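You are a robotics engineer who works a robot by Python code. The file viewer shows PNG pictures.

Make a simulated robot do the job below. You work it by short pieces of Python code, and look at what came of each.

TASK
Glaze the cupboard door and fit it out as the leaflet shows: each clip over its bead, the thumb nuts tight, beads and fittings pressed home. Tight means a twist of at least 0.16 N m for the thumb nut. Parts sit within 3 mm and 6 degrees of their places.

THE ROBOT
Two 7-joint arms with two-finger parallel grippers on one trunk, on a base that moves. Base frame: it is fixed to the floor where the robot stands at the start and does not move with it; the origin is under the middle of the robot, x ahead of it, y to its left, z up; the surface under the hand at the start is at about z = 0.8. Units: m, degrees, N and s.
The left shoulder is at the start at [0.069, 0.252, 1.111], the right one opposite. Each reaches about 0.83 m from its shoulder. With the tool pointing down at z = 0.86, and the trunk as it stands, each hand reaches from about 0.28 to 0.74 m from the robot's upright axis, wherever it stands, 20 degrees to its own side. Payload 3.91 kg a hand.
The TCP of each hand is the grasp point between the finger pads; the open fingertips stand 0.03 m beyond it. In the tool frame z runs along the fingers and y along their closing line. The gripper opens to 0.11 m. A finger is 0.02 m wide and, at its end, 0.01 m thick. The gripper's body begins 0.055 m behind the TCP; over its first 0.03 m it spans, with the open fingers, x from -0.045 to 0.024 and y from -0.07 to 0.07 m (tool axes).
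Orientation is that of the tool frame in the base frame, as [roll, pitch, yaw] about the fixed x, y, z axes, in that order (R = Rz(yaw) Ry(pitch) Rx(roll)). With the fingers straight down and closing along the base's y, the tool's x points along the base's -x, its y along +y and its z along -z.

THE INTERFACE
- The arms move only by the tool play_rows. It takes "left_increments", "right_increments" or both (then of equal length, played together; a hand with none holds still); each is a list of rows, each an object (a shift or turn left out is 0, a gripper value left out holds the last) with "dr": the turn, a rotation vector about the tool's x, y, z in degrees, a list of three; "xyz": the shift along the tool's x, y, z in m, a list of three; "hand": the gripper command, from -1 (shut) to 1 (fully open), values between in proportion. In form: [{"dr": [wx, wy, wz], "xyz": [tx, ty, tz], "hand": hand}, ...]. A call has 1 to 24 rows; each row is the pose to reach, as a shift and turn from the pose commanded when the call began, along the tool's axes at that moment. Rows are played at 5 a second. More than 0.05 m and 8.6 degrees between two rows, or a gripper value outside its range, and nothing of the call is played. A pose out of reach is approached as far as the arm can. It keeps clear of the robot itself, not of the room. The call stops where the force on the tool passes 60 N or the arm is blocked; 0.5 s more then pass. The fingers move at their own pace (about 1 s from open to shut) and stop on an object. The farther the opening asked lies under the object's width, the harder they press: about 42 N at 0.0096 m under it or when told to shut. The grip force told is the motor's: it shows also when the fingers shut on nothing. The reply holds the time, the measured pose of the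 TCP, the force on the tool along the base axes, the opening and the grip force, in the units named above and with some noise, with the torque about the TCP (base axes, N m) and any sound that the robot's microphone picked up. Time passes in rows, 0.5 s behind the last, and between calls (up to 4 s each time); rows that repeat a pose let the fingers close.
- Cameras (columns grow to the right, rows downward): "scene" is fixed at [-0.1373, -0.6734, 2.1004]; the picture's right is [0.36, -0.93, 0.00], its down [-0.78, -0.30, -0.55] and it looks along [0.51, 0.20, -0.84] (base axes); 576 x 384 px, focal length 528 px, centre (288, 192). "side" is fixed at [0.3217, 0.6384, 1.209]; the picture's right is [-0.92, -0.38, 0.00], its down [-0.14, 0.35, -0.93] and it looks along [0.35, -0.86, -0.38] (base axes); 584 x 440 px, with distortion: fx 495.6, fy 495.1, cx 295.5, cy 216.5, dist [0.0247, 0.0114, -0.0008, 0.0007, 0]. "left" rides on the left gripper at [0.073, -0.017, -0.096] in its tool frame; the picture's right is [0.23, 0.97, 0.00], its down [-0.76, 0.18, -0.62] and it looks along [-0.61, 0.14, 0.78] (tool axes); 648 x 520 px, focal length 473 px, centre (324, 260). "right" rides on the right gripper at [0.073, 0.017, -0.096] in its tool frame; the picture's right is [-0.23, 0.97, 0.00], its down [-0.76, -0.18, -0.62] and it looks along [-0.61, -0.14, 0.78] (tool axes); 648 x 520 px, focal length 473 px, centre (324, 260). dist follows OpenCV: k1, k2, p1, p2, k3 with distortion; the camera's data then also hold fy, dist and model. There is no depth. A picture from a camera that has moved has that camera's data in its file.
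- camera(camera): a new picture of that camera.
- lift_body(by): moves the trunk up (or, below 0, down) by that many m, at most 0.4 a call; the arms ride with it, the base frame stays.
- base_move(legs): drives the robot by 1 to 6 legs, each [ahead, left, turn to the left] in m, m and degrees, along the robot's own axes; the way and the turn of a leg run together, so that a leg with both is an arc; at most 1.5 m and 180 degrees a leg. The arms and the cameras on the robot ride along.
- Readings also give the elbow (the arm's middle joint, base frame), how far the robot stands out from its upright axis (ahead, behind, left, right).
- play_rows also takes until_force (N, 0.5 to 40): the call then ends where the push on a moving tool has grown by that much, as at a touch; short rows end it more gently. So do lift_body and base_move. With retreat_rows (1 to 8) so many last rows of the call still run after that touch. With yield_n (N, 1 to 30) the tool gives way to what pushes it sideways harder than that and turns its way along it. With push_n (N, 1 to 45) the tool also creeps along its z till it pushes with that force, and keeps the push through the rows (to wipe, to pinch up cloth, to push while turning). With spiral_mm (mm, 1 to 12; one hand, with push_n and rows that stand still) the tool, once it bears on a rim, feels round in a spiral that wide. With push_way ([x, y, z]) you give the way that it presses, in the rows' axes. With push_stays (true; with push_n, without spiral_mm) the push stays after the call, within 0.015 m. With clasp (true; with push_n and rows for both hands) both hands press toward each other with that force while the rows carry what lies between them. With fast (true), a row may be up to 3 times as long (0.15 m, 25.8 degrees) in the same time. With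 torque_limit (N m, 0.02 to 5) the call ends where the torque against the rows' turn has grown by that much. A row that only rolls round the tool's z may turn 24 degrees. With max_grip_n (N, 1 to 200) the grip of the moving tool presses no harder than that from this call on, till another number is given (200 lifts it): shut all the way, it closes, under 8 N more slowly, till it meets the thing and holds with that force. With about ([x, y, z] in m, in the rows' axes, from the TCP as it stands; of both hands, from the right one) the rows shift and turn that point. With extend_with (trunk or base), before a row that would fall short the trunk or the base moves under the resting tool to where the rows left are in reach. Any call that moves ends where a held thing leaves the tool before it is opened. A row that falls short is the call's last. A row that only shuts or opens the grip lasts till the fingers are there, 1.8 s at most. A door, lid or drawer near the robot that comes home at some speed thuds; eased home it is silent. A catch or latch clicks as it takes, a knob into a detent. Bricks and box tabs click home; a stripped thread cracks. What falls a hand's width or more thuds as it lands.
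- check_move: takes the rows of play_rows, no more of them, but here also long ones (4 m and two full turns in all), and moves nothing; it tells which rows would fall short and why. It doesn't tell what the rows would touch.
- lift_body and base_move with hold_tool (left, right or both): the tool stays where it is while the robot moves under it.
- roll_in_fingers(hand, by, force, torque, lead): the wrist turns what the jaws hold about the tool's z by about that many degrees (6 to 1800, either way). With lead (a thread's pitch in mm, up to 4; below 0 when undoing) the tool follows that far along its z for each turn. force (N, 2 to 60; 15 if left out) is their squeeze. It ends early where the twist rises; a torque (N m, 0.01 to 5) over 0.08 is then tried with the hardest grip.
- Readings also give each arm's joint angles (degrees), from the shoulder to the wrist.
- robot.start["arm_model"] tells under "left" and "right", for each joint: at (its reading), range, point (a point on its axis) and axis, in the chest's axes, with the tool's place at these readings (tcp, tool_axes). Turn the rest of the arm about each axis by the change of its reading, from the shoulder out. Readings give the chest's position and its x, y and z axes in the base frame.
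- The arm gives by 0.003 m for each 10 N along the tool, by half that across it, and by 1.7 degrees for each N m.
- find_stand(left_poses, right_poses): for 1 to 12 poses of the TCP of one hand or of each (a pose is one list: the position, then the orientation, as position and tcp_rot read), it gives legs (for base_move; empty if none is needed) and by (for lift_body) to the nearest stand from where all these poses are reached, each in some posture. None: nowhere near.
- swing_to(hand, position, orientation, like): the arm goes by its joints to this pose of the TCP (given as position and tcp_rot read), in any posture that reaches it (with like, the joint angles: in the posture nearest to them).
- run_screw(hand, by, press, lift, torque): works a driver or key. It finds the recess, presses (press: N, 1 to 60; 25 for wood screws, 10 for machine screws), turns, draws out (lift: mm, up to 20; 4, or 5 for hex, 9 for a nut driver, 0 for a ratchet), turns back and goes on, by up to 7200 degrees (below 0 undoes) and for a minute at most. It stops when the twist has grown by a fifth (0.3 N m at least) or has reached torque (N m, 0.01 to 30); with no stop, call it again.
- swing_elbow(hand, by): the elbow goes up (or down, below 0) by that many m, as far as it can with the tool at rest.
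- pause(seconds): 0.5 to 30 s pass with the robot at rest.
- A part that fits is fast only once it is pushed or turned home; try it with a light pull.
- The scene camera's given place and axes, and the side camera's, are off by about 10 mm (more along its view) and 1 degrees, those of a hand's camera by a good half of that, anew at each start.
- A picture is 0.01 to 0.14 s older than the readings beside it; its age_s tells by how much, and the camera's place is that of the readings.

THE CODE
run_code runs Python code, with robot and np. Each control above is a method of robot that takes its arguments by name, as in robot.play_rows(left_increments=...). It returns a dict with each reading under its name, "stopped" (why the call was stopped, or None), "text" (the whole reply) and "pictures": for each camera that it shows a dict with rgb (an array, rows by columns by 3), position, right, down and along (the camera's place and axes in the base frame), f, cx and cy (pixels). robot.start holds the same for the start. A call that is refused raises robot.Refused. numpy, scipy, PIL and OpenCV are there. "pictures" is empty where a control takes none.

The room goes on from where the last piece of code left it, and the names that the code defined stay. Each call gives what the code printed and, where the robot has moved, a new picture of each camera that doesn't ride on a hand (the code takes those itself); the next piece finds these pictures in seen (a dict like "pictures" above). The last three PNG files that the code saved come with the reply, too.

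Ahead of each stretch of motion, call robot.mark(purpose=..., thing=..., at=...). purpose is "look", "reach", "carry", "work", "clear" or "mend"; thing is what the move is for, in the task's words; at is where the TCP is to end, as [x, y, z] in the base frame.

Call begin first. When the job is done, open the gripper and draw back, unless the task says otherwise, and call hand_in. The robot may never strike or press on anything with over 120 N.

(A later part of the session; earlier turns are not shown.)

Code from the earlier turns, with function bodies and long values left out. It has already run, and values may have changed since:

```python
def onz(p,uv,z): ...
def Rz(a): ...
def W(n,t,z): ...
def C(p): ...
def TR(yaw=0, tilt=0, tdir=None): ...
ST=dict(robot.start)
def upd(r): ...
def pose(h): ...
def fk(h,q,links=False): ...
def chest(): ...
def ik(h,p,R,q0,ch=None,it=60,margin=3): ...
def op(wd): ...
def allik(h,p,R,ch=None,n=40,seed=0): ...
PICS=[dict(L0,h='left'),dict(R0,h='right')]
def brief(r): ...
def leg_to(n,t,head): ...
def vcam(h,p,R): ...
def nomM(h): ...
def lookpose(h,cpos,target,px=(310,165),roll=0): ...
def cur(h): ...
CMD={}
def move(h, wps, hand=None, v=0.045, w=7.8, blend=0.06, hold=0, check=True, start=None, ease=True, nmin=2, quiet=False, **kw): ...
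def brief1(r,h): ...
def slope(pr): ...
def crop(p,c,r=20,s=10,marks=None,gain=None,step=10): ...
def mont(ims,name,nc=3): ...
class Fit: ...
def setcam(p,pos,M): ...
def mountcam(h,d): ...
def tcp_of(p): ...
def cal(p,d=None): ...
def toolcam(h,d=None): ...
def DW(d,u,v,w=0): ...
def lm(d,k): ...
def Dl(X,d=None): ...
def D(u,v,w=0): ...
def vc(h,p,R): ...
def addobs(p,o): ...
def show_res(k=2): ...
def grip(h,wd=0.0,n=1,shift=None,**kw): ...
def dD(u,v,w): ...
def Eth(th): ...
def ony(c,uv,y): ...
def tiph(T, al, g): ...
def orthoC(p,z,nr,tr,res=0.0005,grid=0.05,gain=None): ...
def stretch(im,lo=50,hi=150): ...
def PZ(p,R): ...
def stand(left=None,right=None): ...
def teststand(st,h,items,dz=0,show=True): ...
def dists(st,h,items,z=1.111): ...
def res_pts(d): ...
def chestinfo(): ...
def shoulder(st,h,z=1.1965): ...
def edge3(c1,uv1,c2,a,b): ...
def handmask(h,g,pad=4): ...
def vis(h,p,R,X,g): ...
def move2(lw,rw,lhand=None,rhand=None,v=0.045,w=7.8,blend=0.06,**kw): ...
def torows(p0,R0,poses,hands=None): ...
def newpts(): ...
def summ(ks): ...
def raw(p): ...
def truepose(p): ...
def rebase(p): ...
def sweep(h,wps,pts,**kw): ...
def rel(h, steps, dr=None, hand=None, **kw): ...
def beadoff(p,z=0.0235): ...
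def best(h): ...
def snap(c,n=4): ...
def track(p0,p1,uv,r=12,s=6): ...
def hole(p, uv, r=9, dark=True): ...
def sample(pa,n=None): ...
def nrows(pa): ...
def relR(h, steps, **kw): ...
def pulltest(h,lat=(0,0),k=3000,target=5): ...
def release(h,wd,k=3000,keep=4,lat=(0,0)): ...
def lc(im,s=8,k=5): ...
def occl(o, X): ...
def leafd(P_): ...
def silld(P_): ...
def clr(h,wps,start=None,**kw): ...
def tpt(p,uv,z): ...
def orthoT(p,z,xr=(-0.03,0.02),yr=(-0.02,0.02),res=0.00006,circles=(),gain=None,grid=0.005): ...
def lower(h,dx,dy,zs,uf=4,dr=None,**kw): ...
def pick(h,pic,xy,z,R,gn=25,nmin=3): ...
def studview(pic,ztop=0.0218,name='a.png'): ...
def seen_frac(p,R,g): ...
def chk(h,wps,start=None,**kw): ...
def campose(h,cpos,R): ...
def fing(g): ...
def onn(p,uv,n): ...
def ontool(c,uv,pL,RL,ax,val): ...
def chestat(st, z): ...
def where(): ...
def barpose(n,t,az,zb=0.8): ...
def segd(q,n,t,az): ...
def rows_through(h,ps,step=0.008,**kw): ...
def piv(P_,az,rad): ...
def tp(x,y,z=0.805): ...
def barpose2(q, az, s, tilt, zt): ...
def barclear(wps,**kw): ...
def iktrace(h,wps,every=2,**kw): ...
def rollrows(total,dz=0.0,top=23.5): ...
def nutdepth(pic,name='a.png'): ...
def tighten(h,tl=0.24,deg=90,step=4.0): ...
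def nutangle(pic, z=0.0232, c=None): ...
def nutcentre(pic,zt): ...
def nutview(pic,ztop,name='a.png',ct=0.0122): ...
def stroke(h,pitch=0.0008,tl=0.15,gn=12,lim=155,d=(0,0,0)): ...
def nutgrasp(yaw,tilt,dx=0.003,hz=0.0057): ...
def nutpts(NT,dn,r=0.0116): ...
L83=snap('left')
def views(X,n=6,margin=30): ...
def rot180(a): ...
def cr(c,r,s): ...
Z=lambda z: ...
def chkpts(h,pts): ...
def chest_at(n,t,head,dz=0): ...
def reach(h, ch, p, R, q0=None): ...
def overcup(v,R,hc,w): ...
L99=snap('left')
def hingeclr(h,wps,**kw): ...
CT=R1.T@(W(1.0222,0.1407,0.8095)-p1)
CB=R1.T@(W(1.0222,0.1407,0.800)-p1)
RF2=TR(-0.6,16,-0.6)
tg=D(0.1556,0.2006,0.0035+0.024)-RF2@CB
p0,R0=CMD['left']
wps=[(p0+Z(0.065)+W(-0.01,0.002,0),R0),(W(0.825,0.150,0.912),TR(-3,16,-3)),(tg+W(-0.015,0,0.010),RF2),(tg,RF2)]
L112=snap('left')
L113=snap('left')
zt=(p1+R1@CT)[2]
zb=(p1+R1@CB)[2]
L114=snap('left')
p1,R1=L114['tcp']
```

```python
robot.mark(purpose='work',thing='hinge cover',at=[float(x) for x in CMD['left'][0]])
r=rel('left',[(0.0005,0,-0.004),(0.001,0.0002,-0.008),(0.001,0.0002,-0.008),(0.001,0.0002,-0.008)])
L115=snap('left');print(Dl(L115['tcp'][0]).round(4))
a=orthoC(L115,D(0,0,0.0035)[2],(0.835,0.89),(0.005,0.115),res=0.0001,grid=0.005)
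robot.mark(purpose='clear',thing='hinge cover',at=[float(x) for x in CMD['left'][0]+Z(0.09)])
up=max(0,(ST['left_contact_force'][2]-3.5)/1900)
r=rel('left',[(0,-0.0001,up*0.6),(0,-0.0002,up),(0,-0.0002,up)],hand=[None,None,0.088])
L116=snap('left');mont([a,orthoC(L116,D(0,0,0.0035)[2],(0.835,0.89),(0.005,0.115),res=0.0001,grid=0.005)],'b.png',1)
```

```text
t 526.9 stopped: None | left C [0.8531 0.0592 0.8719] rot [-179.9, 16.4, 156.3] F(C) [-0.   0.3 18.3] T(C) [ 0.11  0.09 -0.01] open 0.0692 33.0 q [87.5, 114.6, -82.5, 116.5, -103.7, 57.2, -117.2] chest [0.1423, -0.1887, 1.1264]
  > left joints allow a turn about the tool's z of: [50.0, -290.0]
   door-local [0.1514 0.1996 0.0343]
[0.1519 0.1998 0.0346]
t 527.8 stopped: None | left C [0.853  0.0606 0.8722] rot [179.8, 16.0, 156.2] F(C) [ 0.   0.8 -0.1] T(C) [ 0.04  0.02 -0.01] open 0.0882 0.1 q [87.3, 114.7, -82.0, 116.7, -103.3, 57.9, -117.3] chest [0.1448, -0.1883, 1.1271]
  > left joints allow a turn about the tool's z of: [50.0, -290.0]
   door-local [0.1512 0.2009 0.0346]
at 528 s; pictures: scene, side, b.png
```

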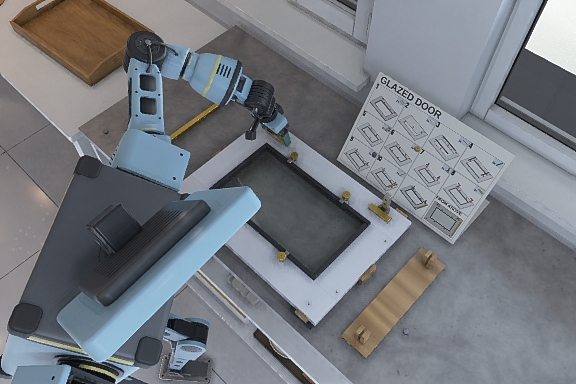

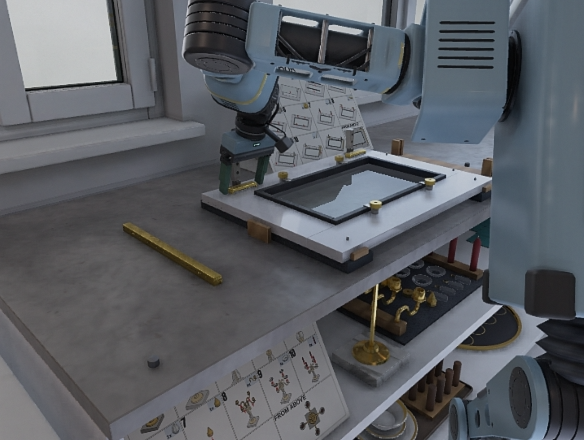

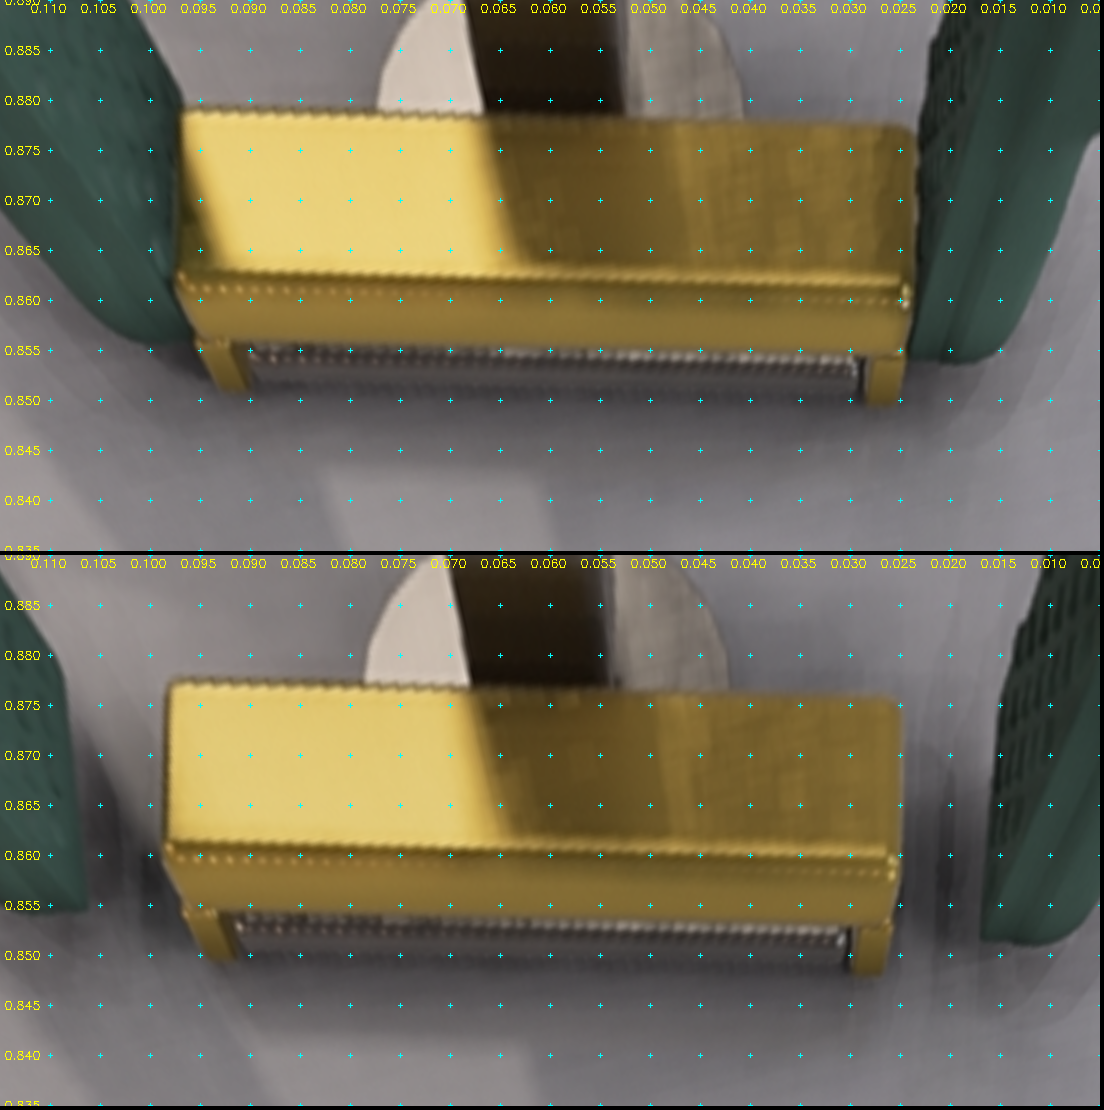

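```python
for nm,X in [('bufL',W(0.50,0.50,0.805)),('bufR',W(0.6535,-0.5915,0.805)),('pegL',W(0.535,0.09,0.841)),('pegR',W(0.535,-0.37,0.841)),('bar1',W(0.60,-0.40,0.841)),('bar2',W(0.80,-0.40,0.841))]:
    print(nm,views(X,5,15))
SD=snap('side',8);SC=snap('scene',8)
mont([crop(L99,(182,335),r=25,s=10,gain='auto'),crop(SD,(153,361),r=12,s=21,gain='auto'),crop(L83,(38,287),r=25,s=10,gain='auto'),crop(SD,(348,238),r=12,s=21,gain='auto'),crop(SC,(405,332),r=12,s=21,gain='auto'),crop(SC,(106,131),r=12,s=21,gain='auto')],'a.png',3)
```

```text
bufL [(0.31, 161, 'left', 485.9, [236.0, 309.0]), (0.595, 0, 'left', None, [509.0, 269.0])]
bufR [(0.375, 160, 'right', 483.1, [494.0, 267.0]), (0.421, 25, 'right', 38.0, [501.0, 213.0]), (0.453, 39, 'right', 58.9, [102.0, 145.0]), (0.453, 44, 'right', 71.0, [102.0, 146.0]), (0.453, 45, 'right', 72.8, [102.0, 146.0])]
pegL [(0.23, 111, 'left', 290.8, [43.0, 318.0]), (0.438, 0, 'left', None, [161.0, 99.0])]
pegR [(0.225, 82, 'right', 152.1, [44.0, 260.0]), (0.225, 83, 'right', 152.1, [44.0, 260.0]), (0.231, 85, 'right', 156.8, [214.0, 210.0]), (0.233, 89, 'right', 169.8, [215.0, 210.0]), (0.234, 93, 'right', 175.0, [214.0, 212.0])]
bar1 [(0.262, 25, 'right', 38.0, [334.0, 127.0]), (0.272, 143, 'left', 416.6, [622.0, 261.0]), (0.286, 85, 'right', 156.8, [120.0, 222.0]), (0.287, 89, 'right', 169.8, [121.0, 223.0]), (0.289, 93, 'right', 175.0, [120.0, 225.0])]
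bar2 [(0.233, 59, 'left', 111.8, [130.0, 317.0]), (0.301, 133, 'left', 364.7, [277.0, 299.0]), (0.306, 132, 'left', 363.3, [285.0, 277.0]), (0.345, 9, 'right', 13.1, [543.0, 176.0]), (0.409, 10, 'right', 15.4, [507.0, 126.0])]
at 528 s; pictures: a.png
```

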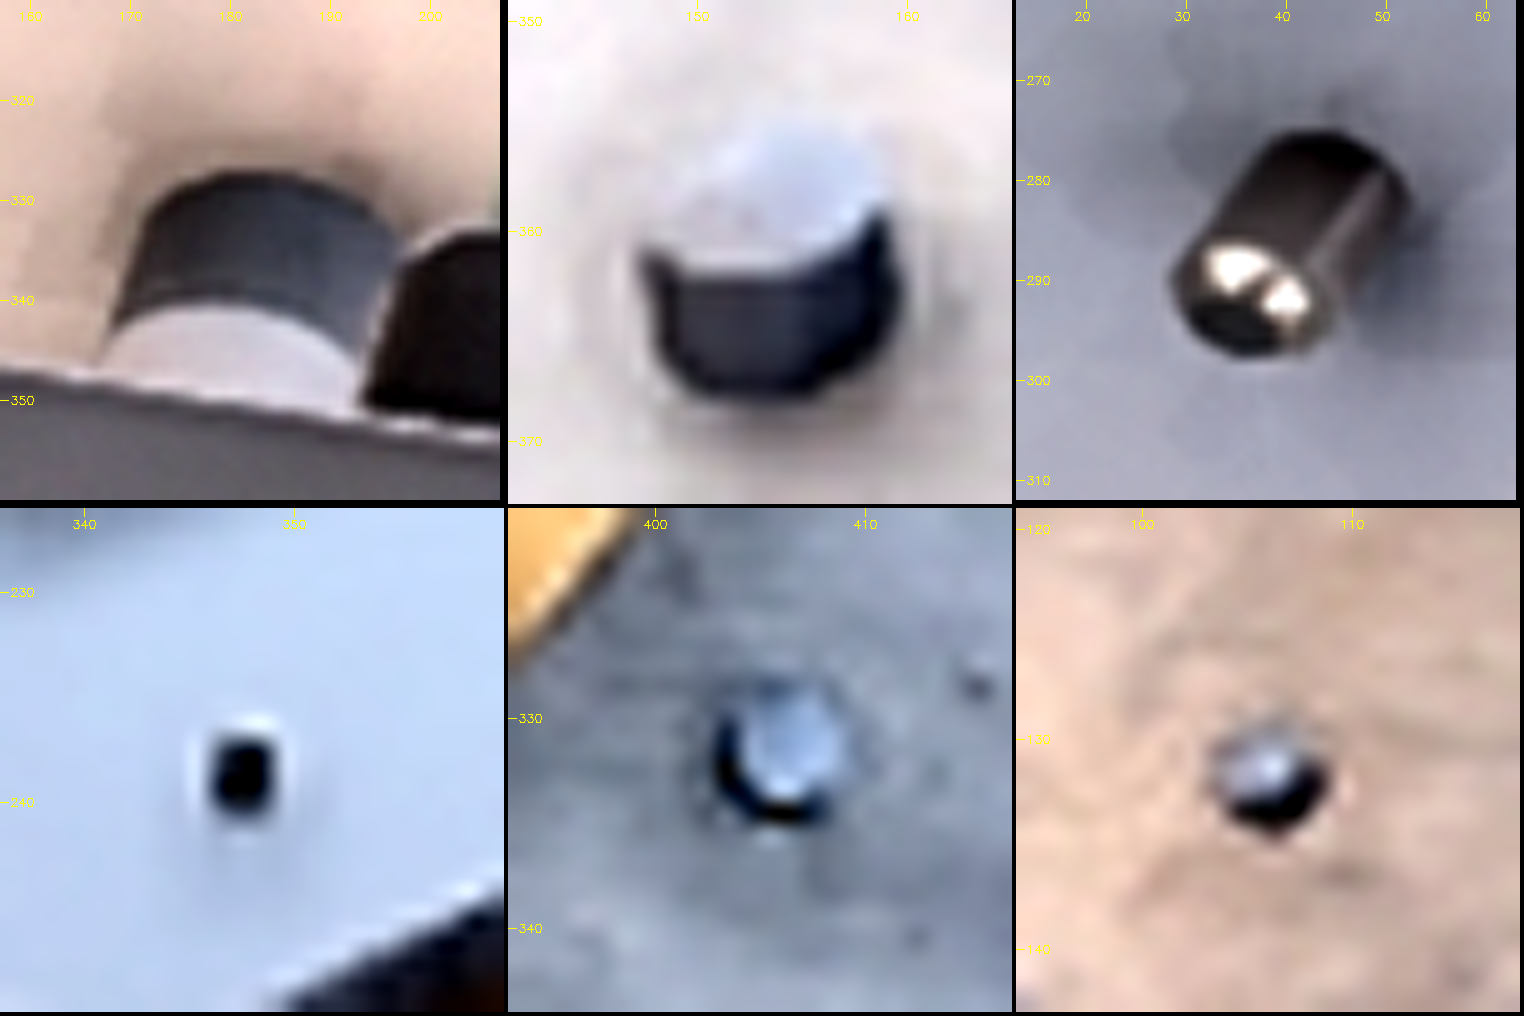

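```python
cs,cc=cal(SD),cal(SC)
print('bufL side',C(onz(cs,(153.2,358.4),0.810)),'scene',C(onz(cc,(105.8,131.3),0.810)),'hand',C(onz(L99,(181.5,336.0),0.80)))
print('bufR scene',C(onz(cc,(406.5,331.3),0.810)))
print('pegL side',Dl(onz(cs,(347.6,240.0),0.8385)),'pegR hand',Dl(onz(L83,(44.0,281.5),0.8385)),Dl(onz(L83,(36.5,292.5),0.8385+0.007)))
print('dia buf',np.linalg.norm(onz(cs,(147.3,360.5),0.809)-onz(cs,(159.2,357.5),0.809)),'peg',np.linalg.norm(onz(L83,(28.6,289),0.844)-onz(L83,(44.5,294),0.844)))
mont([orthoC(PICS[25],0.8385,(0.5,0.66),(-0.44,-0.34),res=0.00025,grid=0.02),orthoC(PICS[143],0.8385,(0.5,0.66),(-0.44,-0.34),res=0.00025,grid=0.02),orthoC(PICS[133],0.8385,(0.74,0.90),(-0.44,-0.34),res=0.00025,grid=0.02),orthoC(PICS[59],0.8385,(0.74,0.90),(-0.44,-0.34),res=0.00025,grid=0.02)],'a.png',4)
print(ST['right_joint angles'],C(best('right')[0]),np.degrees(np.arctan2(*C(-best('right')[1][:,0])[[1,0]])))
```

```text
bufL side [0.5164 0.4846 0.81  ] scene [0.5182 0.4796 0.81  ] hand [0.5213 0.4839 0.8   ]
bufR scene [ 0.6531 -0.5925  0.81  ]
pegL side [-0.1738  0.2364  0.0009] pegR hand [-0.1725 -0.2352  0.0009] [-0.1721 -0.2372  0.0079]
dia buf 0.014240861668564439 peg 0.00480029716272162
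[146.6, 56.9, -116.1, 111.1, -76.7, 82.8, -115.1] [ 0.2123 -0.6371  0.9815] -68.81297925276453
at 528 s; pictures: a.png
```

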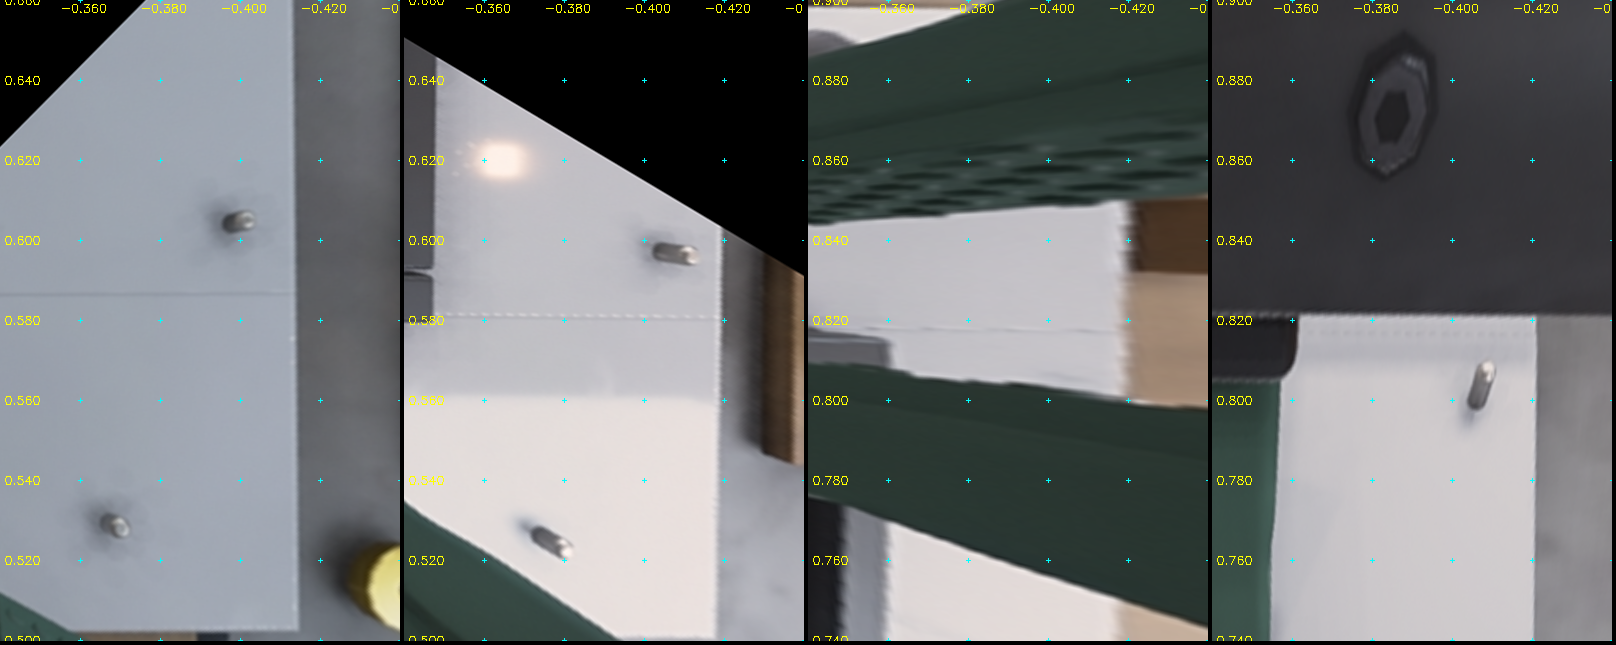

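```python
BL=W(0.519,0.483,0);BR=W(0.653,-0.592,0);PL=D(-0.173,0.2355,0);PR=D(-0.173,-0.2355,0)
cp,cR=chest();x,y,hd=ST['robot x, y, heading'];cpl=Rz(hd).T@(cp-np.array([x,y,0]));cRl=Rz(hd).T@cR
def tr(h,ch,seq,q0):
    q=np.array(q0,float);o=[]
    for nm,p,R in seq:
        q,e1,e2,ps=ik(h,p,R,q,ch=ch,margin=3,it=150);o.append((nm,q.round(0).astype(int).tolist(),round(e1,3),round(e2,1),C(ps[3]).round(2).tolist()))
    for x_ in o: print('  ',h,*x_)
for st in [(0.18,-0.225,-5),(0.18,-0.25,-5),(0.17,-0.24,-2)]:
    ch=chest_at(*st);print(st)
    tr('left',ch,[('bufL',BL+Z(0.833),TR(70)),('mid',W(0.56,0.3,0.92),TR(55)),('pegL+',PL+Z(0.08),TR(40)),('pegL',PL+Z(0.035),TR(40)),('bar',W(0.769,0.309,0.8365),TR(20)),('m2',W(0.74,0.0,0.93),TR(0)),('place',D(0,-0.265,0.036),TR(0))],[90,110,-65,100,-82,80,-100])
    tr('right',ch,[('bufR',BR+Z(0.833),TR(-20)),('pegR',PR+Z(0.035),TR(-20))],ST['right_joint angles'])
```

```text
(0.18, -0.225, -5)
   left bufL [86, 102, -84, 78, -78, 66, -131] 0.0 0.0 [0.26, 0.35, 1.14]
   left mid [90, 103, -68, 113, -87, 82, -110] 0.0 0.0 [0.26, 0.35, 1.15]
   left pegL+ [90, 86, -63, 141, -92, 91, -81] 0.0 0.0 [0.35, 0.34, 1.11]
   left pegL [85, 85, -68, 140, -100, 85, -81] 0.0 0.0 [0.35, 0.34, 1.1]
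   left bar [94, 61, -66, 59, -101, 86, -159] 0.0 0.0 [0.46, 0.28, 1.05]
   left m2 [102, 46, -66, 96, -100, 103, -129] 0.0 0.0 [0.53, 0.22, 1.06]
   left place [105, -17, -77, 48, -111, 94, -112] 0.0 0.0 [0.56, -0.13, 1.05]
   right bufR [130, 53, -123, 101, -87, 66, -119] 0.0 0.0 [0.42, -0.75, 1.15]
   right pegR [133, 32, -116, 130, -92, 68, -69] 0.0 0.0 [0.5, -0.66, 1.18]
(0.18, -0.25, -5)
   left bufL [86, 99, -84, 70, -76, 68, -137] 0.0 0.0 [0.28, 0.33, 1.13]
   left mid [90, 104, -69, 108, -86, 82, -114] 0.0 0.0 [0.26, 0.33, 1.15]
   left pegL+ [90, 91, -64, 139, -92, 88, -87] 0.0 0.0 [0.32, 0.32, 1.12]
   left pegL [85, 90, -69, 138, -99, 82, -86] 0.0 0.0 [0.33, 0.32, 1.11]
   left bar [95, 61, -67, 53, -101, 86, -165] 0.0 0.0 [0.47, 0.25, 1.05]
   left m2 [102, 49, -67, 96, -100, 102, -131] 0.0 0.0 [0.52, 0.21, 1.06]
   left place [104, -11, -77, 56, -110, 95, -110] 0.0 0.0 [0.57, -0.13, 1.05]
   right bufR [130, 51, -122, 103, -88, 66, -115] 0.0 0.0 [0.43, -0.77, 1.15]
   right pegR [132, 27, -115, 128, -91, 68, -67] 0.0 0.0 [0.51, -0.66, 1.18]
(0.17, -0.24, -2)
   left bufL [85, 94, -78, 71, -80, 71, -133] 0.0 0.0 [0.26, 0.34, 1.12]
   left mid [91, 96, -66, 107, -88, 86, -112] 0.0 0.0 [0.25, 0.34, 1.13]
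   left pegL+ [92, 81, -64, 136, -93, 93, -85] 0.0 0.0 [0.33, 0.33, 1.1]
   left pegL [87, 81, -69, 135, -100, 87, -85] 0.0 0.0 [0.33, 0.33, 1.09]
   left bar [99, 52, -68, 46, -103, 86, -166] 0.0 0.0 [0.47, 0.25, 1.05]
   left m2 [104, 42, -68, 90, -101, 102, -133] 0.0 0.0 [0.51, 0.2, 1.06]
   left place [109, -20, -83, 42, -104, 90, -116] 0.0 0.0 [0.54, -0.14, 1.07]
   right bufR [131, 56, -123, 103, -88, 66, -117] 0.0 0.0 [0.43, -0.76, 1.15]
   right pegR [133, 33, -116, 129, -92, 68, -67] 0.0 0.0 [0.51, -0.66, 1.18]
at 528 s; pictures: none, as the robot has not moved
```

```python
p0,R0=CMD['left']
wps=[(p0+Z(0.035)+W(-0.012,0,0),R0),(W(0.83,0.10,0.965),TR(25))]
hingeclr('left',wps);chk('left',wps)
r=move('left',wps,hand=[(1.2,0.032)])
robot.mark(purpose='reach',thing='buffer',at=[float(x) for x in BL+Z(0.833)])
lg=leg_to(0.177,-0.25,-5);print(lg)
r=robot.base_move(legs=[lg]);brief(r);CMD.clear();CMD['left']=best('left');CMD['right']=best('right');where()
```

```text
hinge arms [(0.007, 0.73, 0.06), (0.014, 1.25, 0.06)] [(0.337, 0.73, -0.3405), (0.348, 1.25, -0.3405), (0.357, 1.49, -0.3405), (0.367, 1.73, -0.3405)]
left 7 rows: every row is in reach
t 529.5 stopped: None | left C [0.8291 0.1013 0.9671] rot [-180.0, -0.1, -177.7] F(C) [-0.1 -0.1  0.3] T(C) [-0.01 -0.01 -0.01] open 0.0334 0.1 q [89.0, 120.6, -69.1, 109.2, -77.8, 81.0, -110.7] chest [0.1444, -0.1885, 1.1289]
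  > left joints allow a turn about the tool's z of: [60.0, -320.0]
[0.08552571066916964, -0.15551446644611702, 49.0]
t 532.1 stopped: None
  left C [0.4752 0.3564 0.9655] rot [180.0, -0.2, -129.6] F [0.4, 0.2, 0.0] T [-0.04, 0.02, -0.06] open 0.0322 0.1 q [89.0, 120.6, -69.1, 109.2, -77.7, 80.9, -110.7]
  right C [ 0.6152 -0.5956  0.9806] rot [180.0, 0.1, 136.4] F [1.5, -0.5, 0.7] T [-0.03, 0.02, 0.04] open 0.0406 0.1 q [146.4, 56.8, -116.3, 111.1, -76.8, 82.6, -115.1]
base [ 0.174 -0.247] -5.6 {'left': array([ 0.267, -0.005,  1.12 ]), 'right': array([ 0.216, -0.506,  1.12 ])} elbows [0.18 0.31 1.2 ] [ 0.37 -0.79  1.2 ]
at 532 s; pictures: scene, side
```

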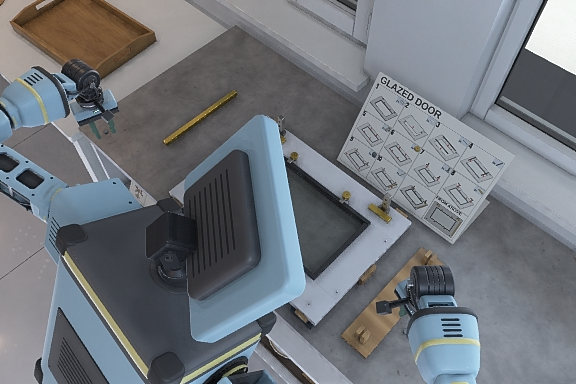

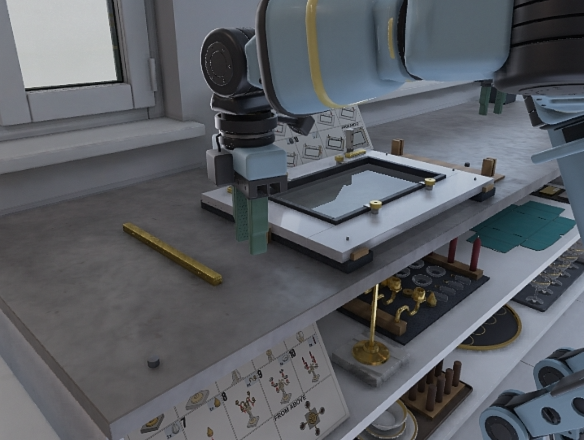

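```python
RBL=TR(115);RBR=TR(85)
r=move2([(BL+Z(0.89),TR(108)),(BL+Z(0.865),RBL)],[(BR+Z(0.89),TR(75)),(BR+Z(0.865),RBR)],lhand=0.030,rhand=0.030)
L117=snap('left');R117=snap('right')
for p in(L117,R117): print(C(p['tcp'][0]),C(CMD[p['h']][0]))
mont([L117['rgb'],R117['rgb']],'a.png',2)
mont([orthoT(p,p['tcp'][0][2]-0.810,xr=(-0.02,0.02),yr=(-0.02,0.02),gain='auto',res=0.00006,circles=[(0,0,0.007)]) for p in(L117,R117)],'b.png',2)
```

```text
Traceback (most recent call last):
  File "code253", line 2, in <module>
    r=move2([(BL+Z(0.89),TR(108)),(BL+Z(0.865),RBL)],[(BR+Z(0.89),TR(75)),(BR+Z(0.865),RBR)],lhand=0.030,rhand=0.030)
  File "code54", line 16, in move2
    if 'every row is in reach' not in t: raise Exception(t)
                                         ^^^^^^^^^^^^^^^^^^
Exception: right hand would fall short: row 9, 10, 11, 12, 13, 14, 15, 16 (row 9: joint 7 at its end (1 is at the shoulder); short by 0.009 m and 9.0 degrees; another posture of the arm reaches the last pose; with extend_with the robot looks for a place from which the rows are in reach)
at 532 s; pictures: scene, side
```

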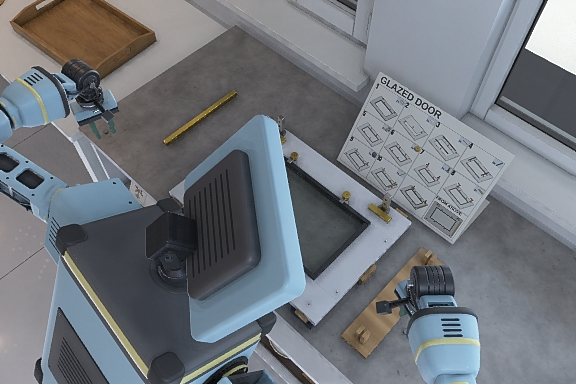

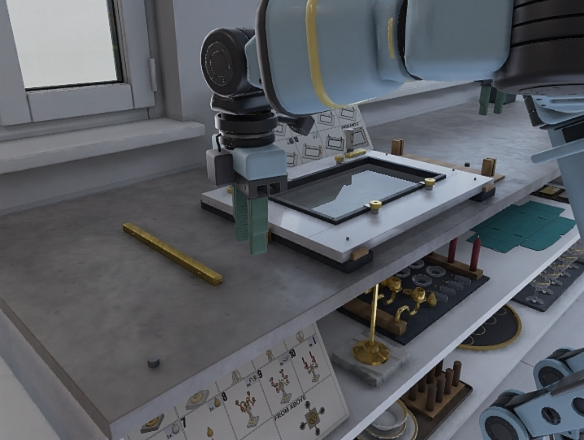

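```python
RBR=TR(-88)
r=move2([(BL+Z(0.89),TR(108)),(BL+Z(0.865),RBL)],[(BR+Z(0.89),TR(-81)),(BR+Z(0.865),RBR)],lhand=0.030,rhand=0.030)
L117=snap('left');R117=snap('right')
for p in(L117,R117): print(C(p['tcp'][0]),C(CMD[p['h']][0]))
mont([L117['rgb'],R117['rgb']],'a.png',2)
mont([orthoT(p,p['tcp'][0][2]-0.810,xr=(-0.02,0.02),yr=(-0.02,0.02),gain='auto',res=0.00006,circles=[(0,0,0.007)]) for p in(L117,R117)],'b.png',2)
```

```text
t 534.8 stopped: None
  left C [0.5195 0.4818 0.8674] rot [180.0, 0.1, -87.7] F [0.0, -0.3, 0.5] T [-0.03, -0.05, -0.02] open 0.0302 0.0 q [81.8, 102.8, -76.2, 72.6, -75.5, 71.3, -90.7]
  right C [ 0.6522 -0.5923  0.8657] rot [179.9, -0.1, 69.3] F [-0.5, -0.6, -0.4] T [0.0, -0.03, -0.02] open 0.0302 0.0 q [136.1, 49.1, -124.3, 102.4, -82.8, 67.2, -49.5]
  > left joints allow a turn about the tool's z of: [80.0, -260.0]
  > right joints allow a turn about the tool's z of: [220.0, -120.0]
[0.5191 0.4826 0.8671] [0.519 0.483 0.865]
[ 0.6525 -0.5924  0.8652] [ 0.653 -0.592  0.865]
at 535 s; pictures: scene, side, a.png, b.png
```

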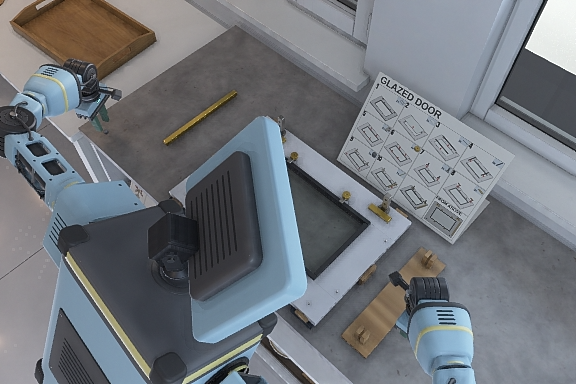

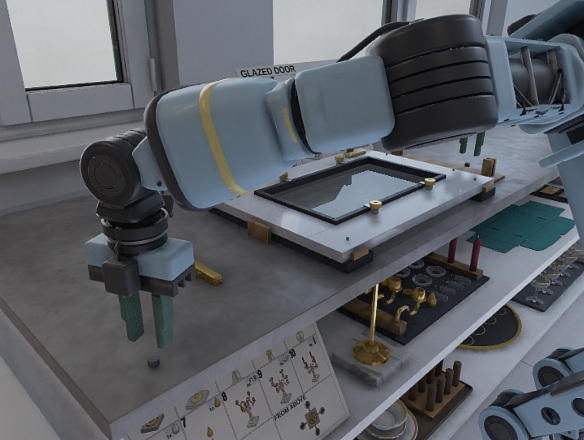

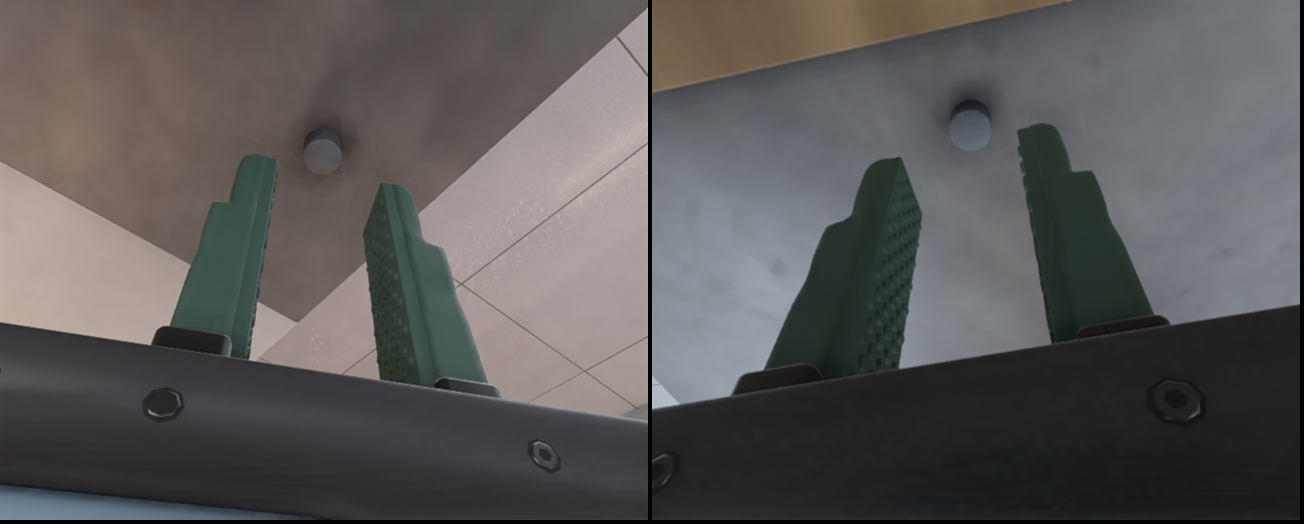

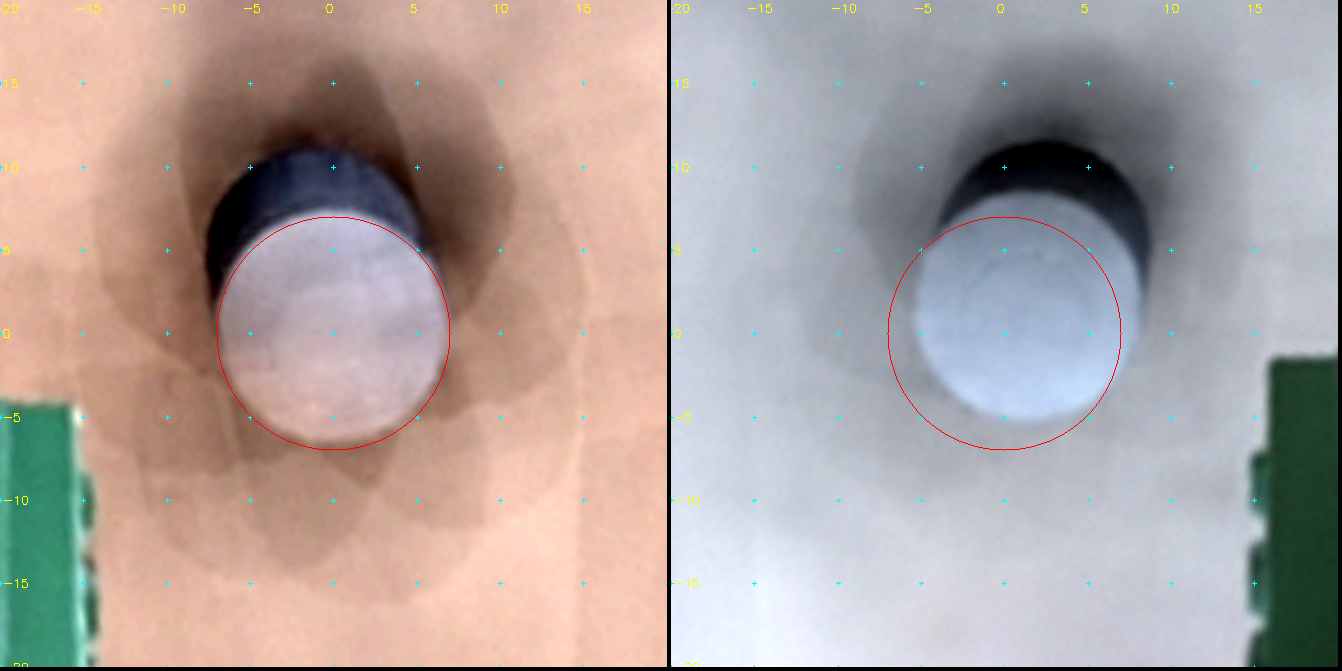

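```python
def tgt(pic,xy,z):
    p0,R0=pic['tcp'];t=p0+R0@np.array([xy[0],xy[1],p0[2]-0.809]);t[2]=z;return t
tl_=tgt(L117,(0.0002,0.0001),0.8316);tr_=tgt(R117,(0.0012,0.0013),0.8323)
r=move2([(tl_,RBL)],[(tr_,RBR)],v=0.014)
r=robot.play_rows(left_increments=[{'hand':-1}],right_increments=[{'hand':-1}],max_grip_n=25);brief(r)
L118=snap('left');R118=snap('right')
for p in(L118,R118): print(C(p['tcp'][0]),C(CMD[p['h']][0]))
mont([orthoT(p,p['tcp'][0][2]-0.809,xr=(-0.02,0.02),yr=(-0.02,0.02),gain='auto',res=0.00006,circles=[(0,0,0.007)]) for p in(L118,R118)],'b.png',2)
```

```text
t 536.2 stopped: None
  left C [0.5174 0.4798 0.8311] rot [180.0, 0.1, -87.7] F [-0.7, -0.3, -0.3] T [-0.01, -0.02, 0.02] open 0.0302 0.2 q [79.8, 100.7, -79.9, 71.3, -73.5, 65.9, -91.4]
  right C [ 0.6544 -0.5903  0.8329] rot [179.8, -0.1, 69.4] F [0.1, -1.3, -0.7] T [0.04, -0.02, -0.03] open 0.0302 0.0 q [132.1, 47.8, -124.8, 100.8, -85.2, 64.0, -48.8]
  > left joints allow a turn about the tool's z of: [80.0, -260.0]
  > right joints allow a turn about the tool's z of: [220.0, -120.0]
t 537.4 stopped: None
  left C [0.5182 0.4801 0.8325] rot [180.0, 0.1, -87.7] F [0.3, -0.2, -1.0] T [0.0, 0.01, 0.01] open 0.0131 25.0 q [79.8, 100.8, -79.8, 71.4, -73.5, 66.0, -91.4]
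  right C [ 0.6543 -0.5903  0.8329] rot [179.8, -0.1, 69.4] F [0.5, 0.0, -0.1] T [0.01, -0.03, 0.02] open 0.0131 24.7 q [132.1, 47.8, -124.8, 100.8, -85.2, 64.0, -48.8]
  > left joints allow a turn about the tool's z of: [80.0, -260.0]
  > right joints allow a turn about the tool's z of: [220.0, -120.0]
[0.5179 0.4814 0.8323] [0.5191 0.4824 0.8316]
[ 0.6542 -0.5904  0.8327] [ 0.6539 -0.5911  0.8323]
at 537 s; pictures: scene, side, b.png
```

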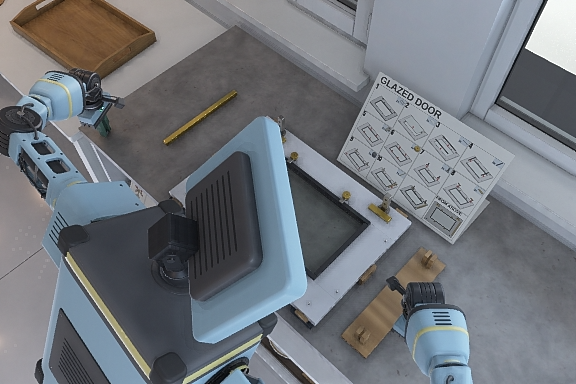

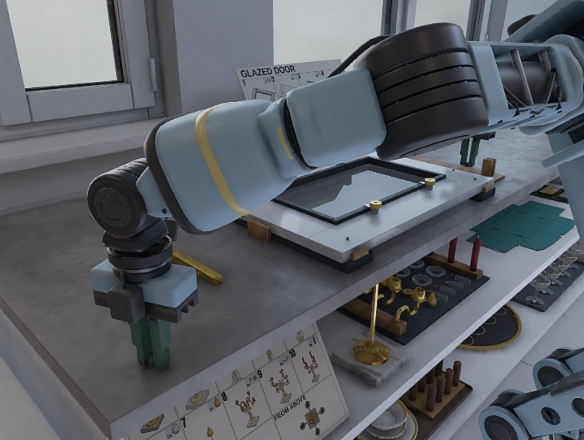

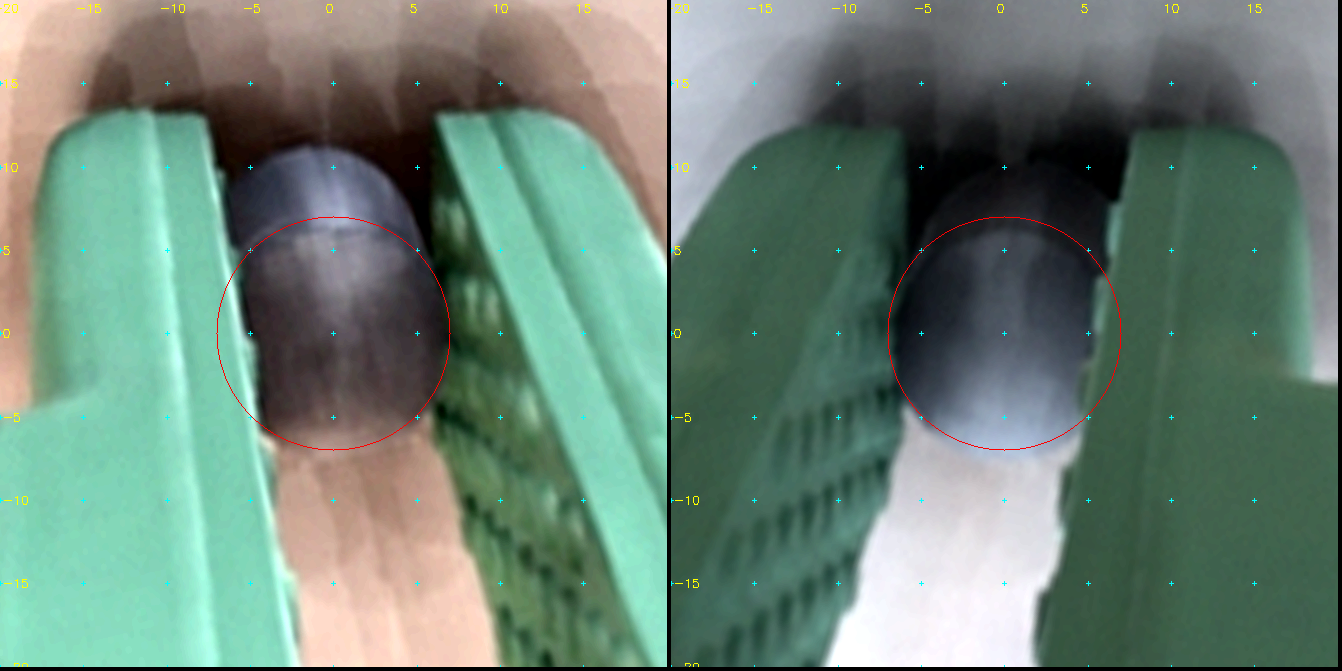

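```python
RPL=TR(150);RPR=TR(-88)
robot.mark(purpose='carry',thing='buffer',at=[float(x) for x in PL+Z(0.034)])
pl,_=CMD['left'];pr,_=CMD['right']
lw=[(pl+Z(0.06)+W(0.003,-0.01,0),RBL),(W(0.535,0.2,0.912),TR(140)),(PL+Z(0.066),RPL),(PL+Z(0.060),RPL)]
rw=[(pr+Z(0.085),RBR),(PR+Z(0.075)+W(0.01,-0.015,0),RPR),(PR+Z(0.060),RPR)]
sweep('right',rw,[(0,0,0.033)])
r=move2(lw,rw)
L119=snap('left');R119=snap('right')
for p in(L119,R119): print(Dl(p['tcp'][0]).round(4),Dl(CMD[p['h']][0]).round(4))
mont([L119['rgb'],R119['rgb']],'a.png',2)
mont([orthoT(p,Dl(p['tcp'][0])[2]-0.001,xr=(-0.012,0.012),yr=(-0.012,0.012),gain='auto',res=0.00004,circles=[(-0.0006,0,0.0024)]) for p in(L119,R119)],'b.png',2)
```

```text
0.29 [[0.654, -0.591, 0.824]]
0.85 [[0.649, -0.583, 0.862]]
1.18 [[0.632, -0.554, 0.882]]
1.36 [[0.612, -0.518, 0.883]]
1.54 [[0.591, -0.483, 0.882]]
1.72 [[0.571, -0.448, 0.881]]
1.89 [[0.551, -0.412, 0.878]]
2.21 [[0.536, -0.388, 0.875]]
2.83 [[0.53, -0.378, 0.867]]
3.0 [[0.528, -0.375, 0.865]]
t 540.2 stopped: None
  left C [0.527  0.0952 0.8996] rot [179.8, 0.3, -52.7] F [0.0, 0.0, -0.1] T [-0.01, -0.01, 0.02] open 0.0131 25.3 q [78.2, 91.1, -55.7, 138.9, -93.8, 85.6, 24.0]
  right C [ 0.5266 -0.3753  0.899 ] rot [179.8, -0.1, 69.4] F [-0.6, -0.8, -0.3] T [0.0, 0.0, -0.01] open 0.0131 24.3 q [140.1, 25.6, -116.8, 127.6, -84.4, 64.9, -1.7]
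  > left joints allow a turn about the tool's z of: [190.0, -140.0]
  > right joints allow a turn about the tool's z of: [190.0, -170.0]
[-0.1739  0.235   0.061 ] [-0.173   0.2355  0.06  ]
[-0.1752 -0.2359  0.0615] [-0.173  -0.2355  0.06  ]
at 540 s; pictures: scene, side, a.png, b.png
```

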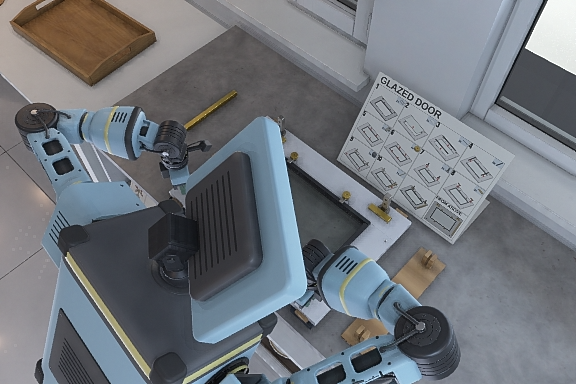

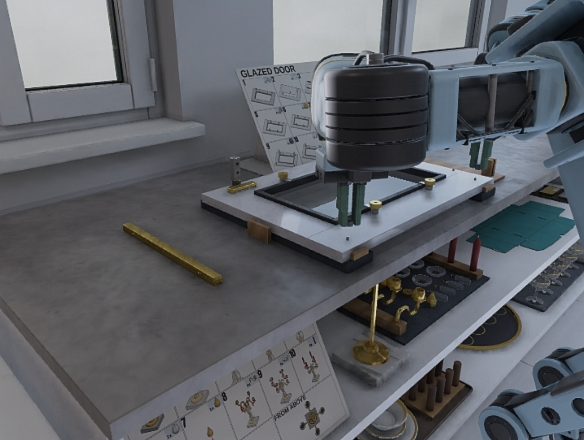

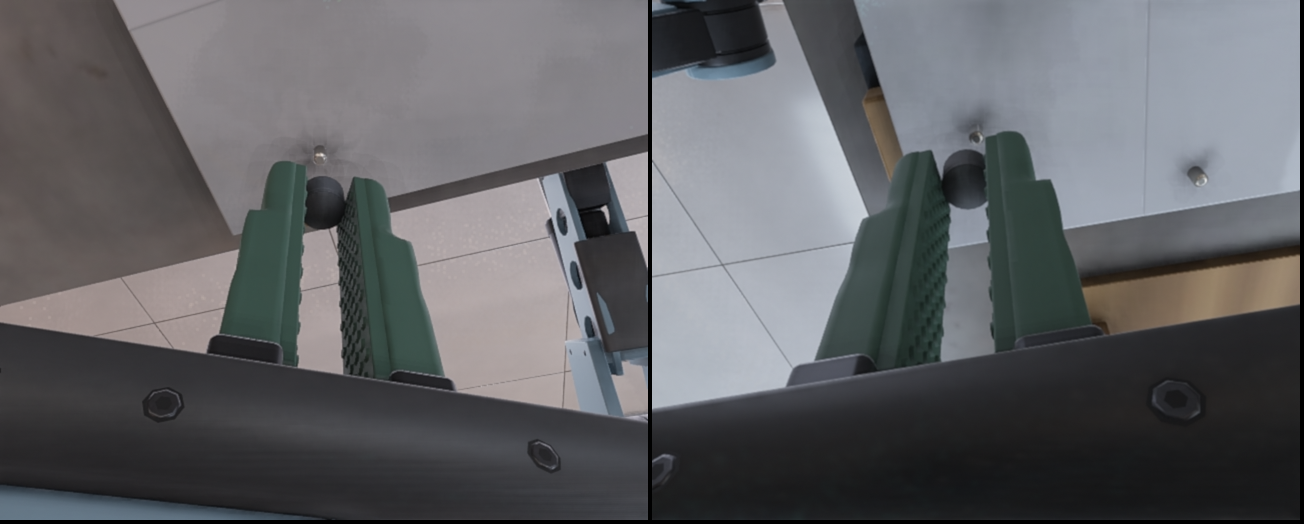

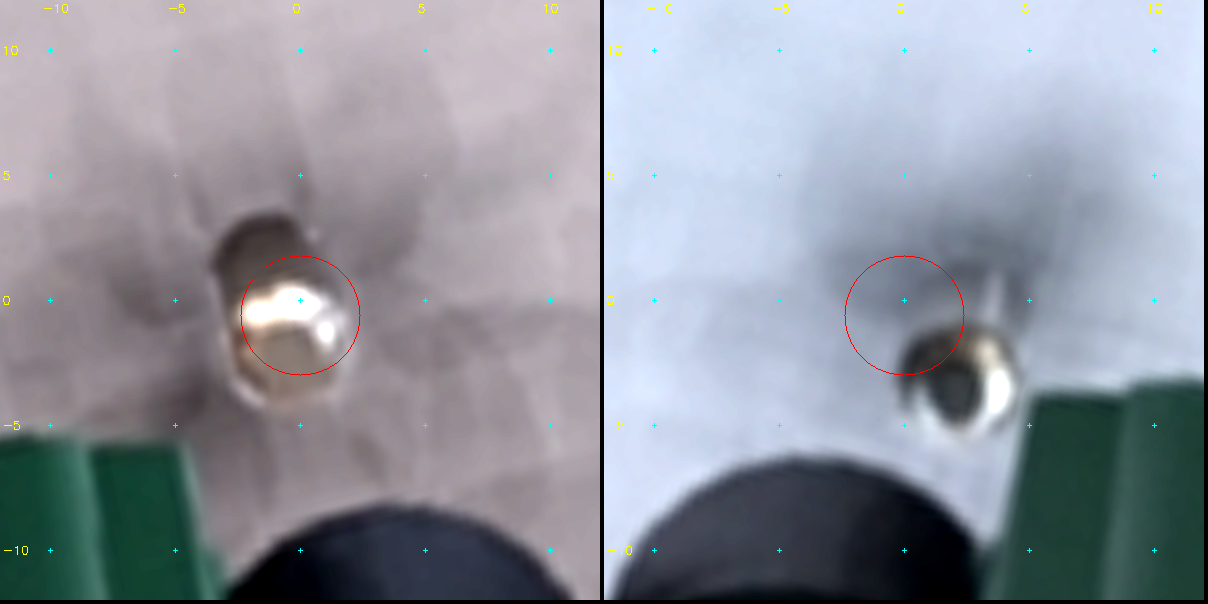

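```python
def both(dl,dr_,fr=(0.45,0.85,1,1),**kw):
    a={}
    for h,d in(('left',dl),('right',dr_)):
        a[h+'_increments']=[{'xyz':[float(d[0]*min(1,f*2)),float(d[1]*min(1,f*2)),float(d[2]*f)]} for f in fr]
        p0,R0=CMD[h];CMD[h]=(p0+R0@np.array(d),R0)
    r=robot.play_rows(**a,**kw);brief(r);return r
r=both((0.0013,-0.0008,0.0145),(0.0002,0.0018,0.0150))
L120=snap('left');R120=snap('right')
for p in(L120,R120): print(Dl(p['tcp'][0]).round(4),Dl(CMD[p['h']][0]).round(4))
mont([orthoT(p,Dl(p['tcp'][0])[2]-0.001,xr=(-0.012,0.012),yr=(-0.012,0.012),gain='auto',res=0.00004,circles=[(-0.0006,0,0.0024)]) for p in(L120,R120)],'b.png',2)
```

```text
t 541.3 stopped: None
  left C [0.5319 0.0955 0.8847] rot [179.8, 0.3, -52.7] F [0.9, -0.5, -1.1] T [-0.01, 0.0, 0.01] open 0.0131 24.8 q [76.5, 90.5, -57.0, 138.1, -96.3, 83.8, 23.8]
  right C [ 0.5284 -0.3763  0.8825] rot [179.9, -0.1, 69.4] F [0.7, -0.7, 0.0] T [0.01, 0.03, 0.0] open 0.0131 24.2 q [138.2, 25.0, -118.0, 126.7, -86.8, 64.1, -1.3]
  > left joints allow a turn about the tool's z of: [190.0, -140.0]
  > right joints allow a turn about the tool's z of: [170.0, -170.0]
[-0.1706  0.2356  0.0463] [-0.1715  0.2355  0.0455]
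[-0.1724 -0.2365  0.0453] [-0.1712 -0.2352  0.045 ]
at 541 s; pictures: scene, side, b.png
```

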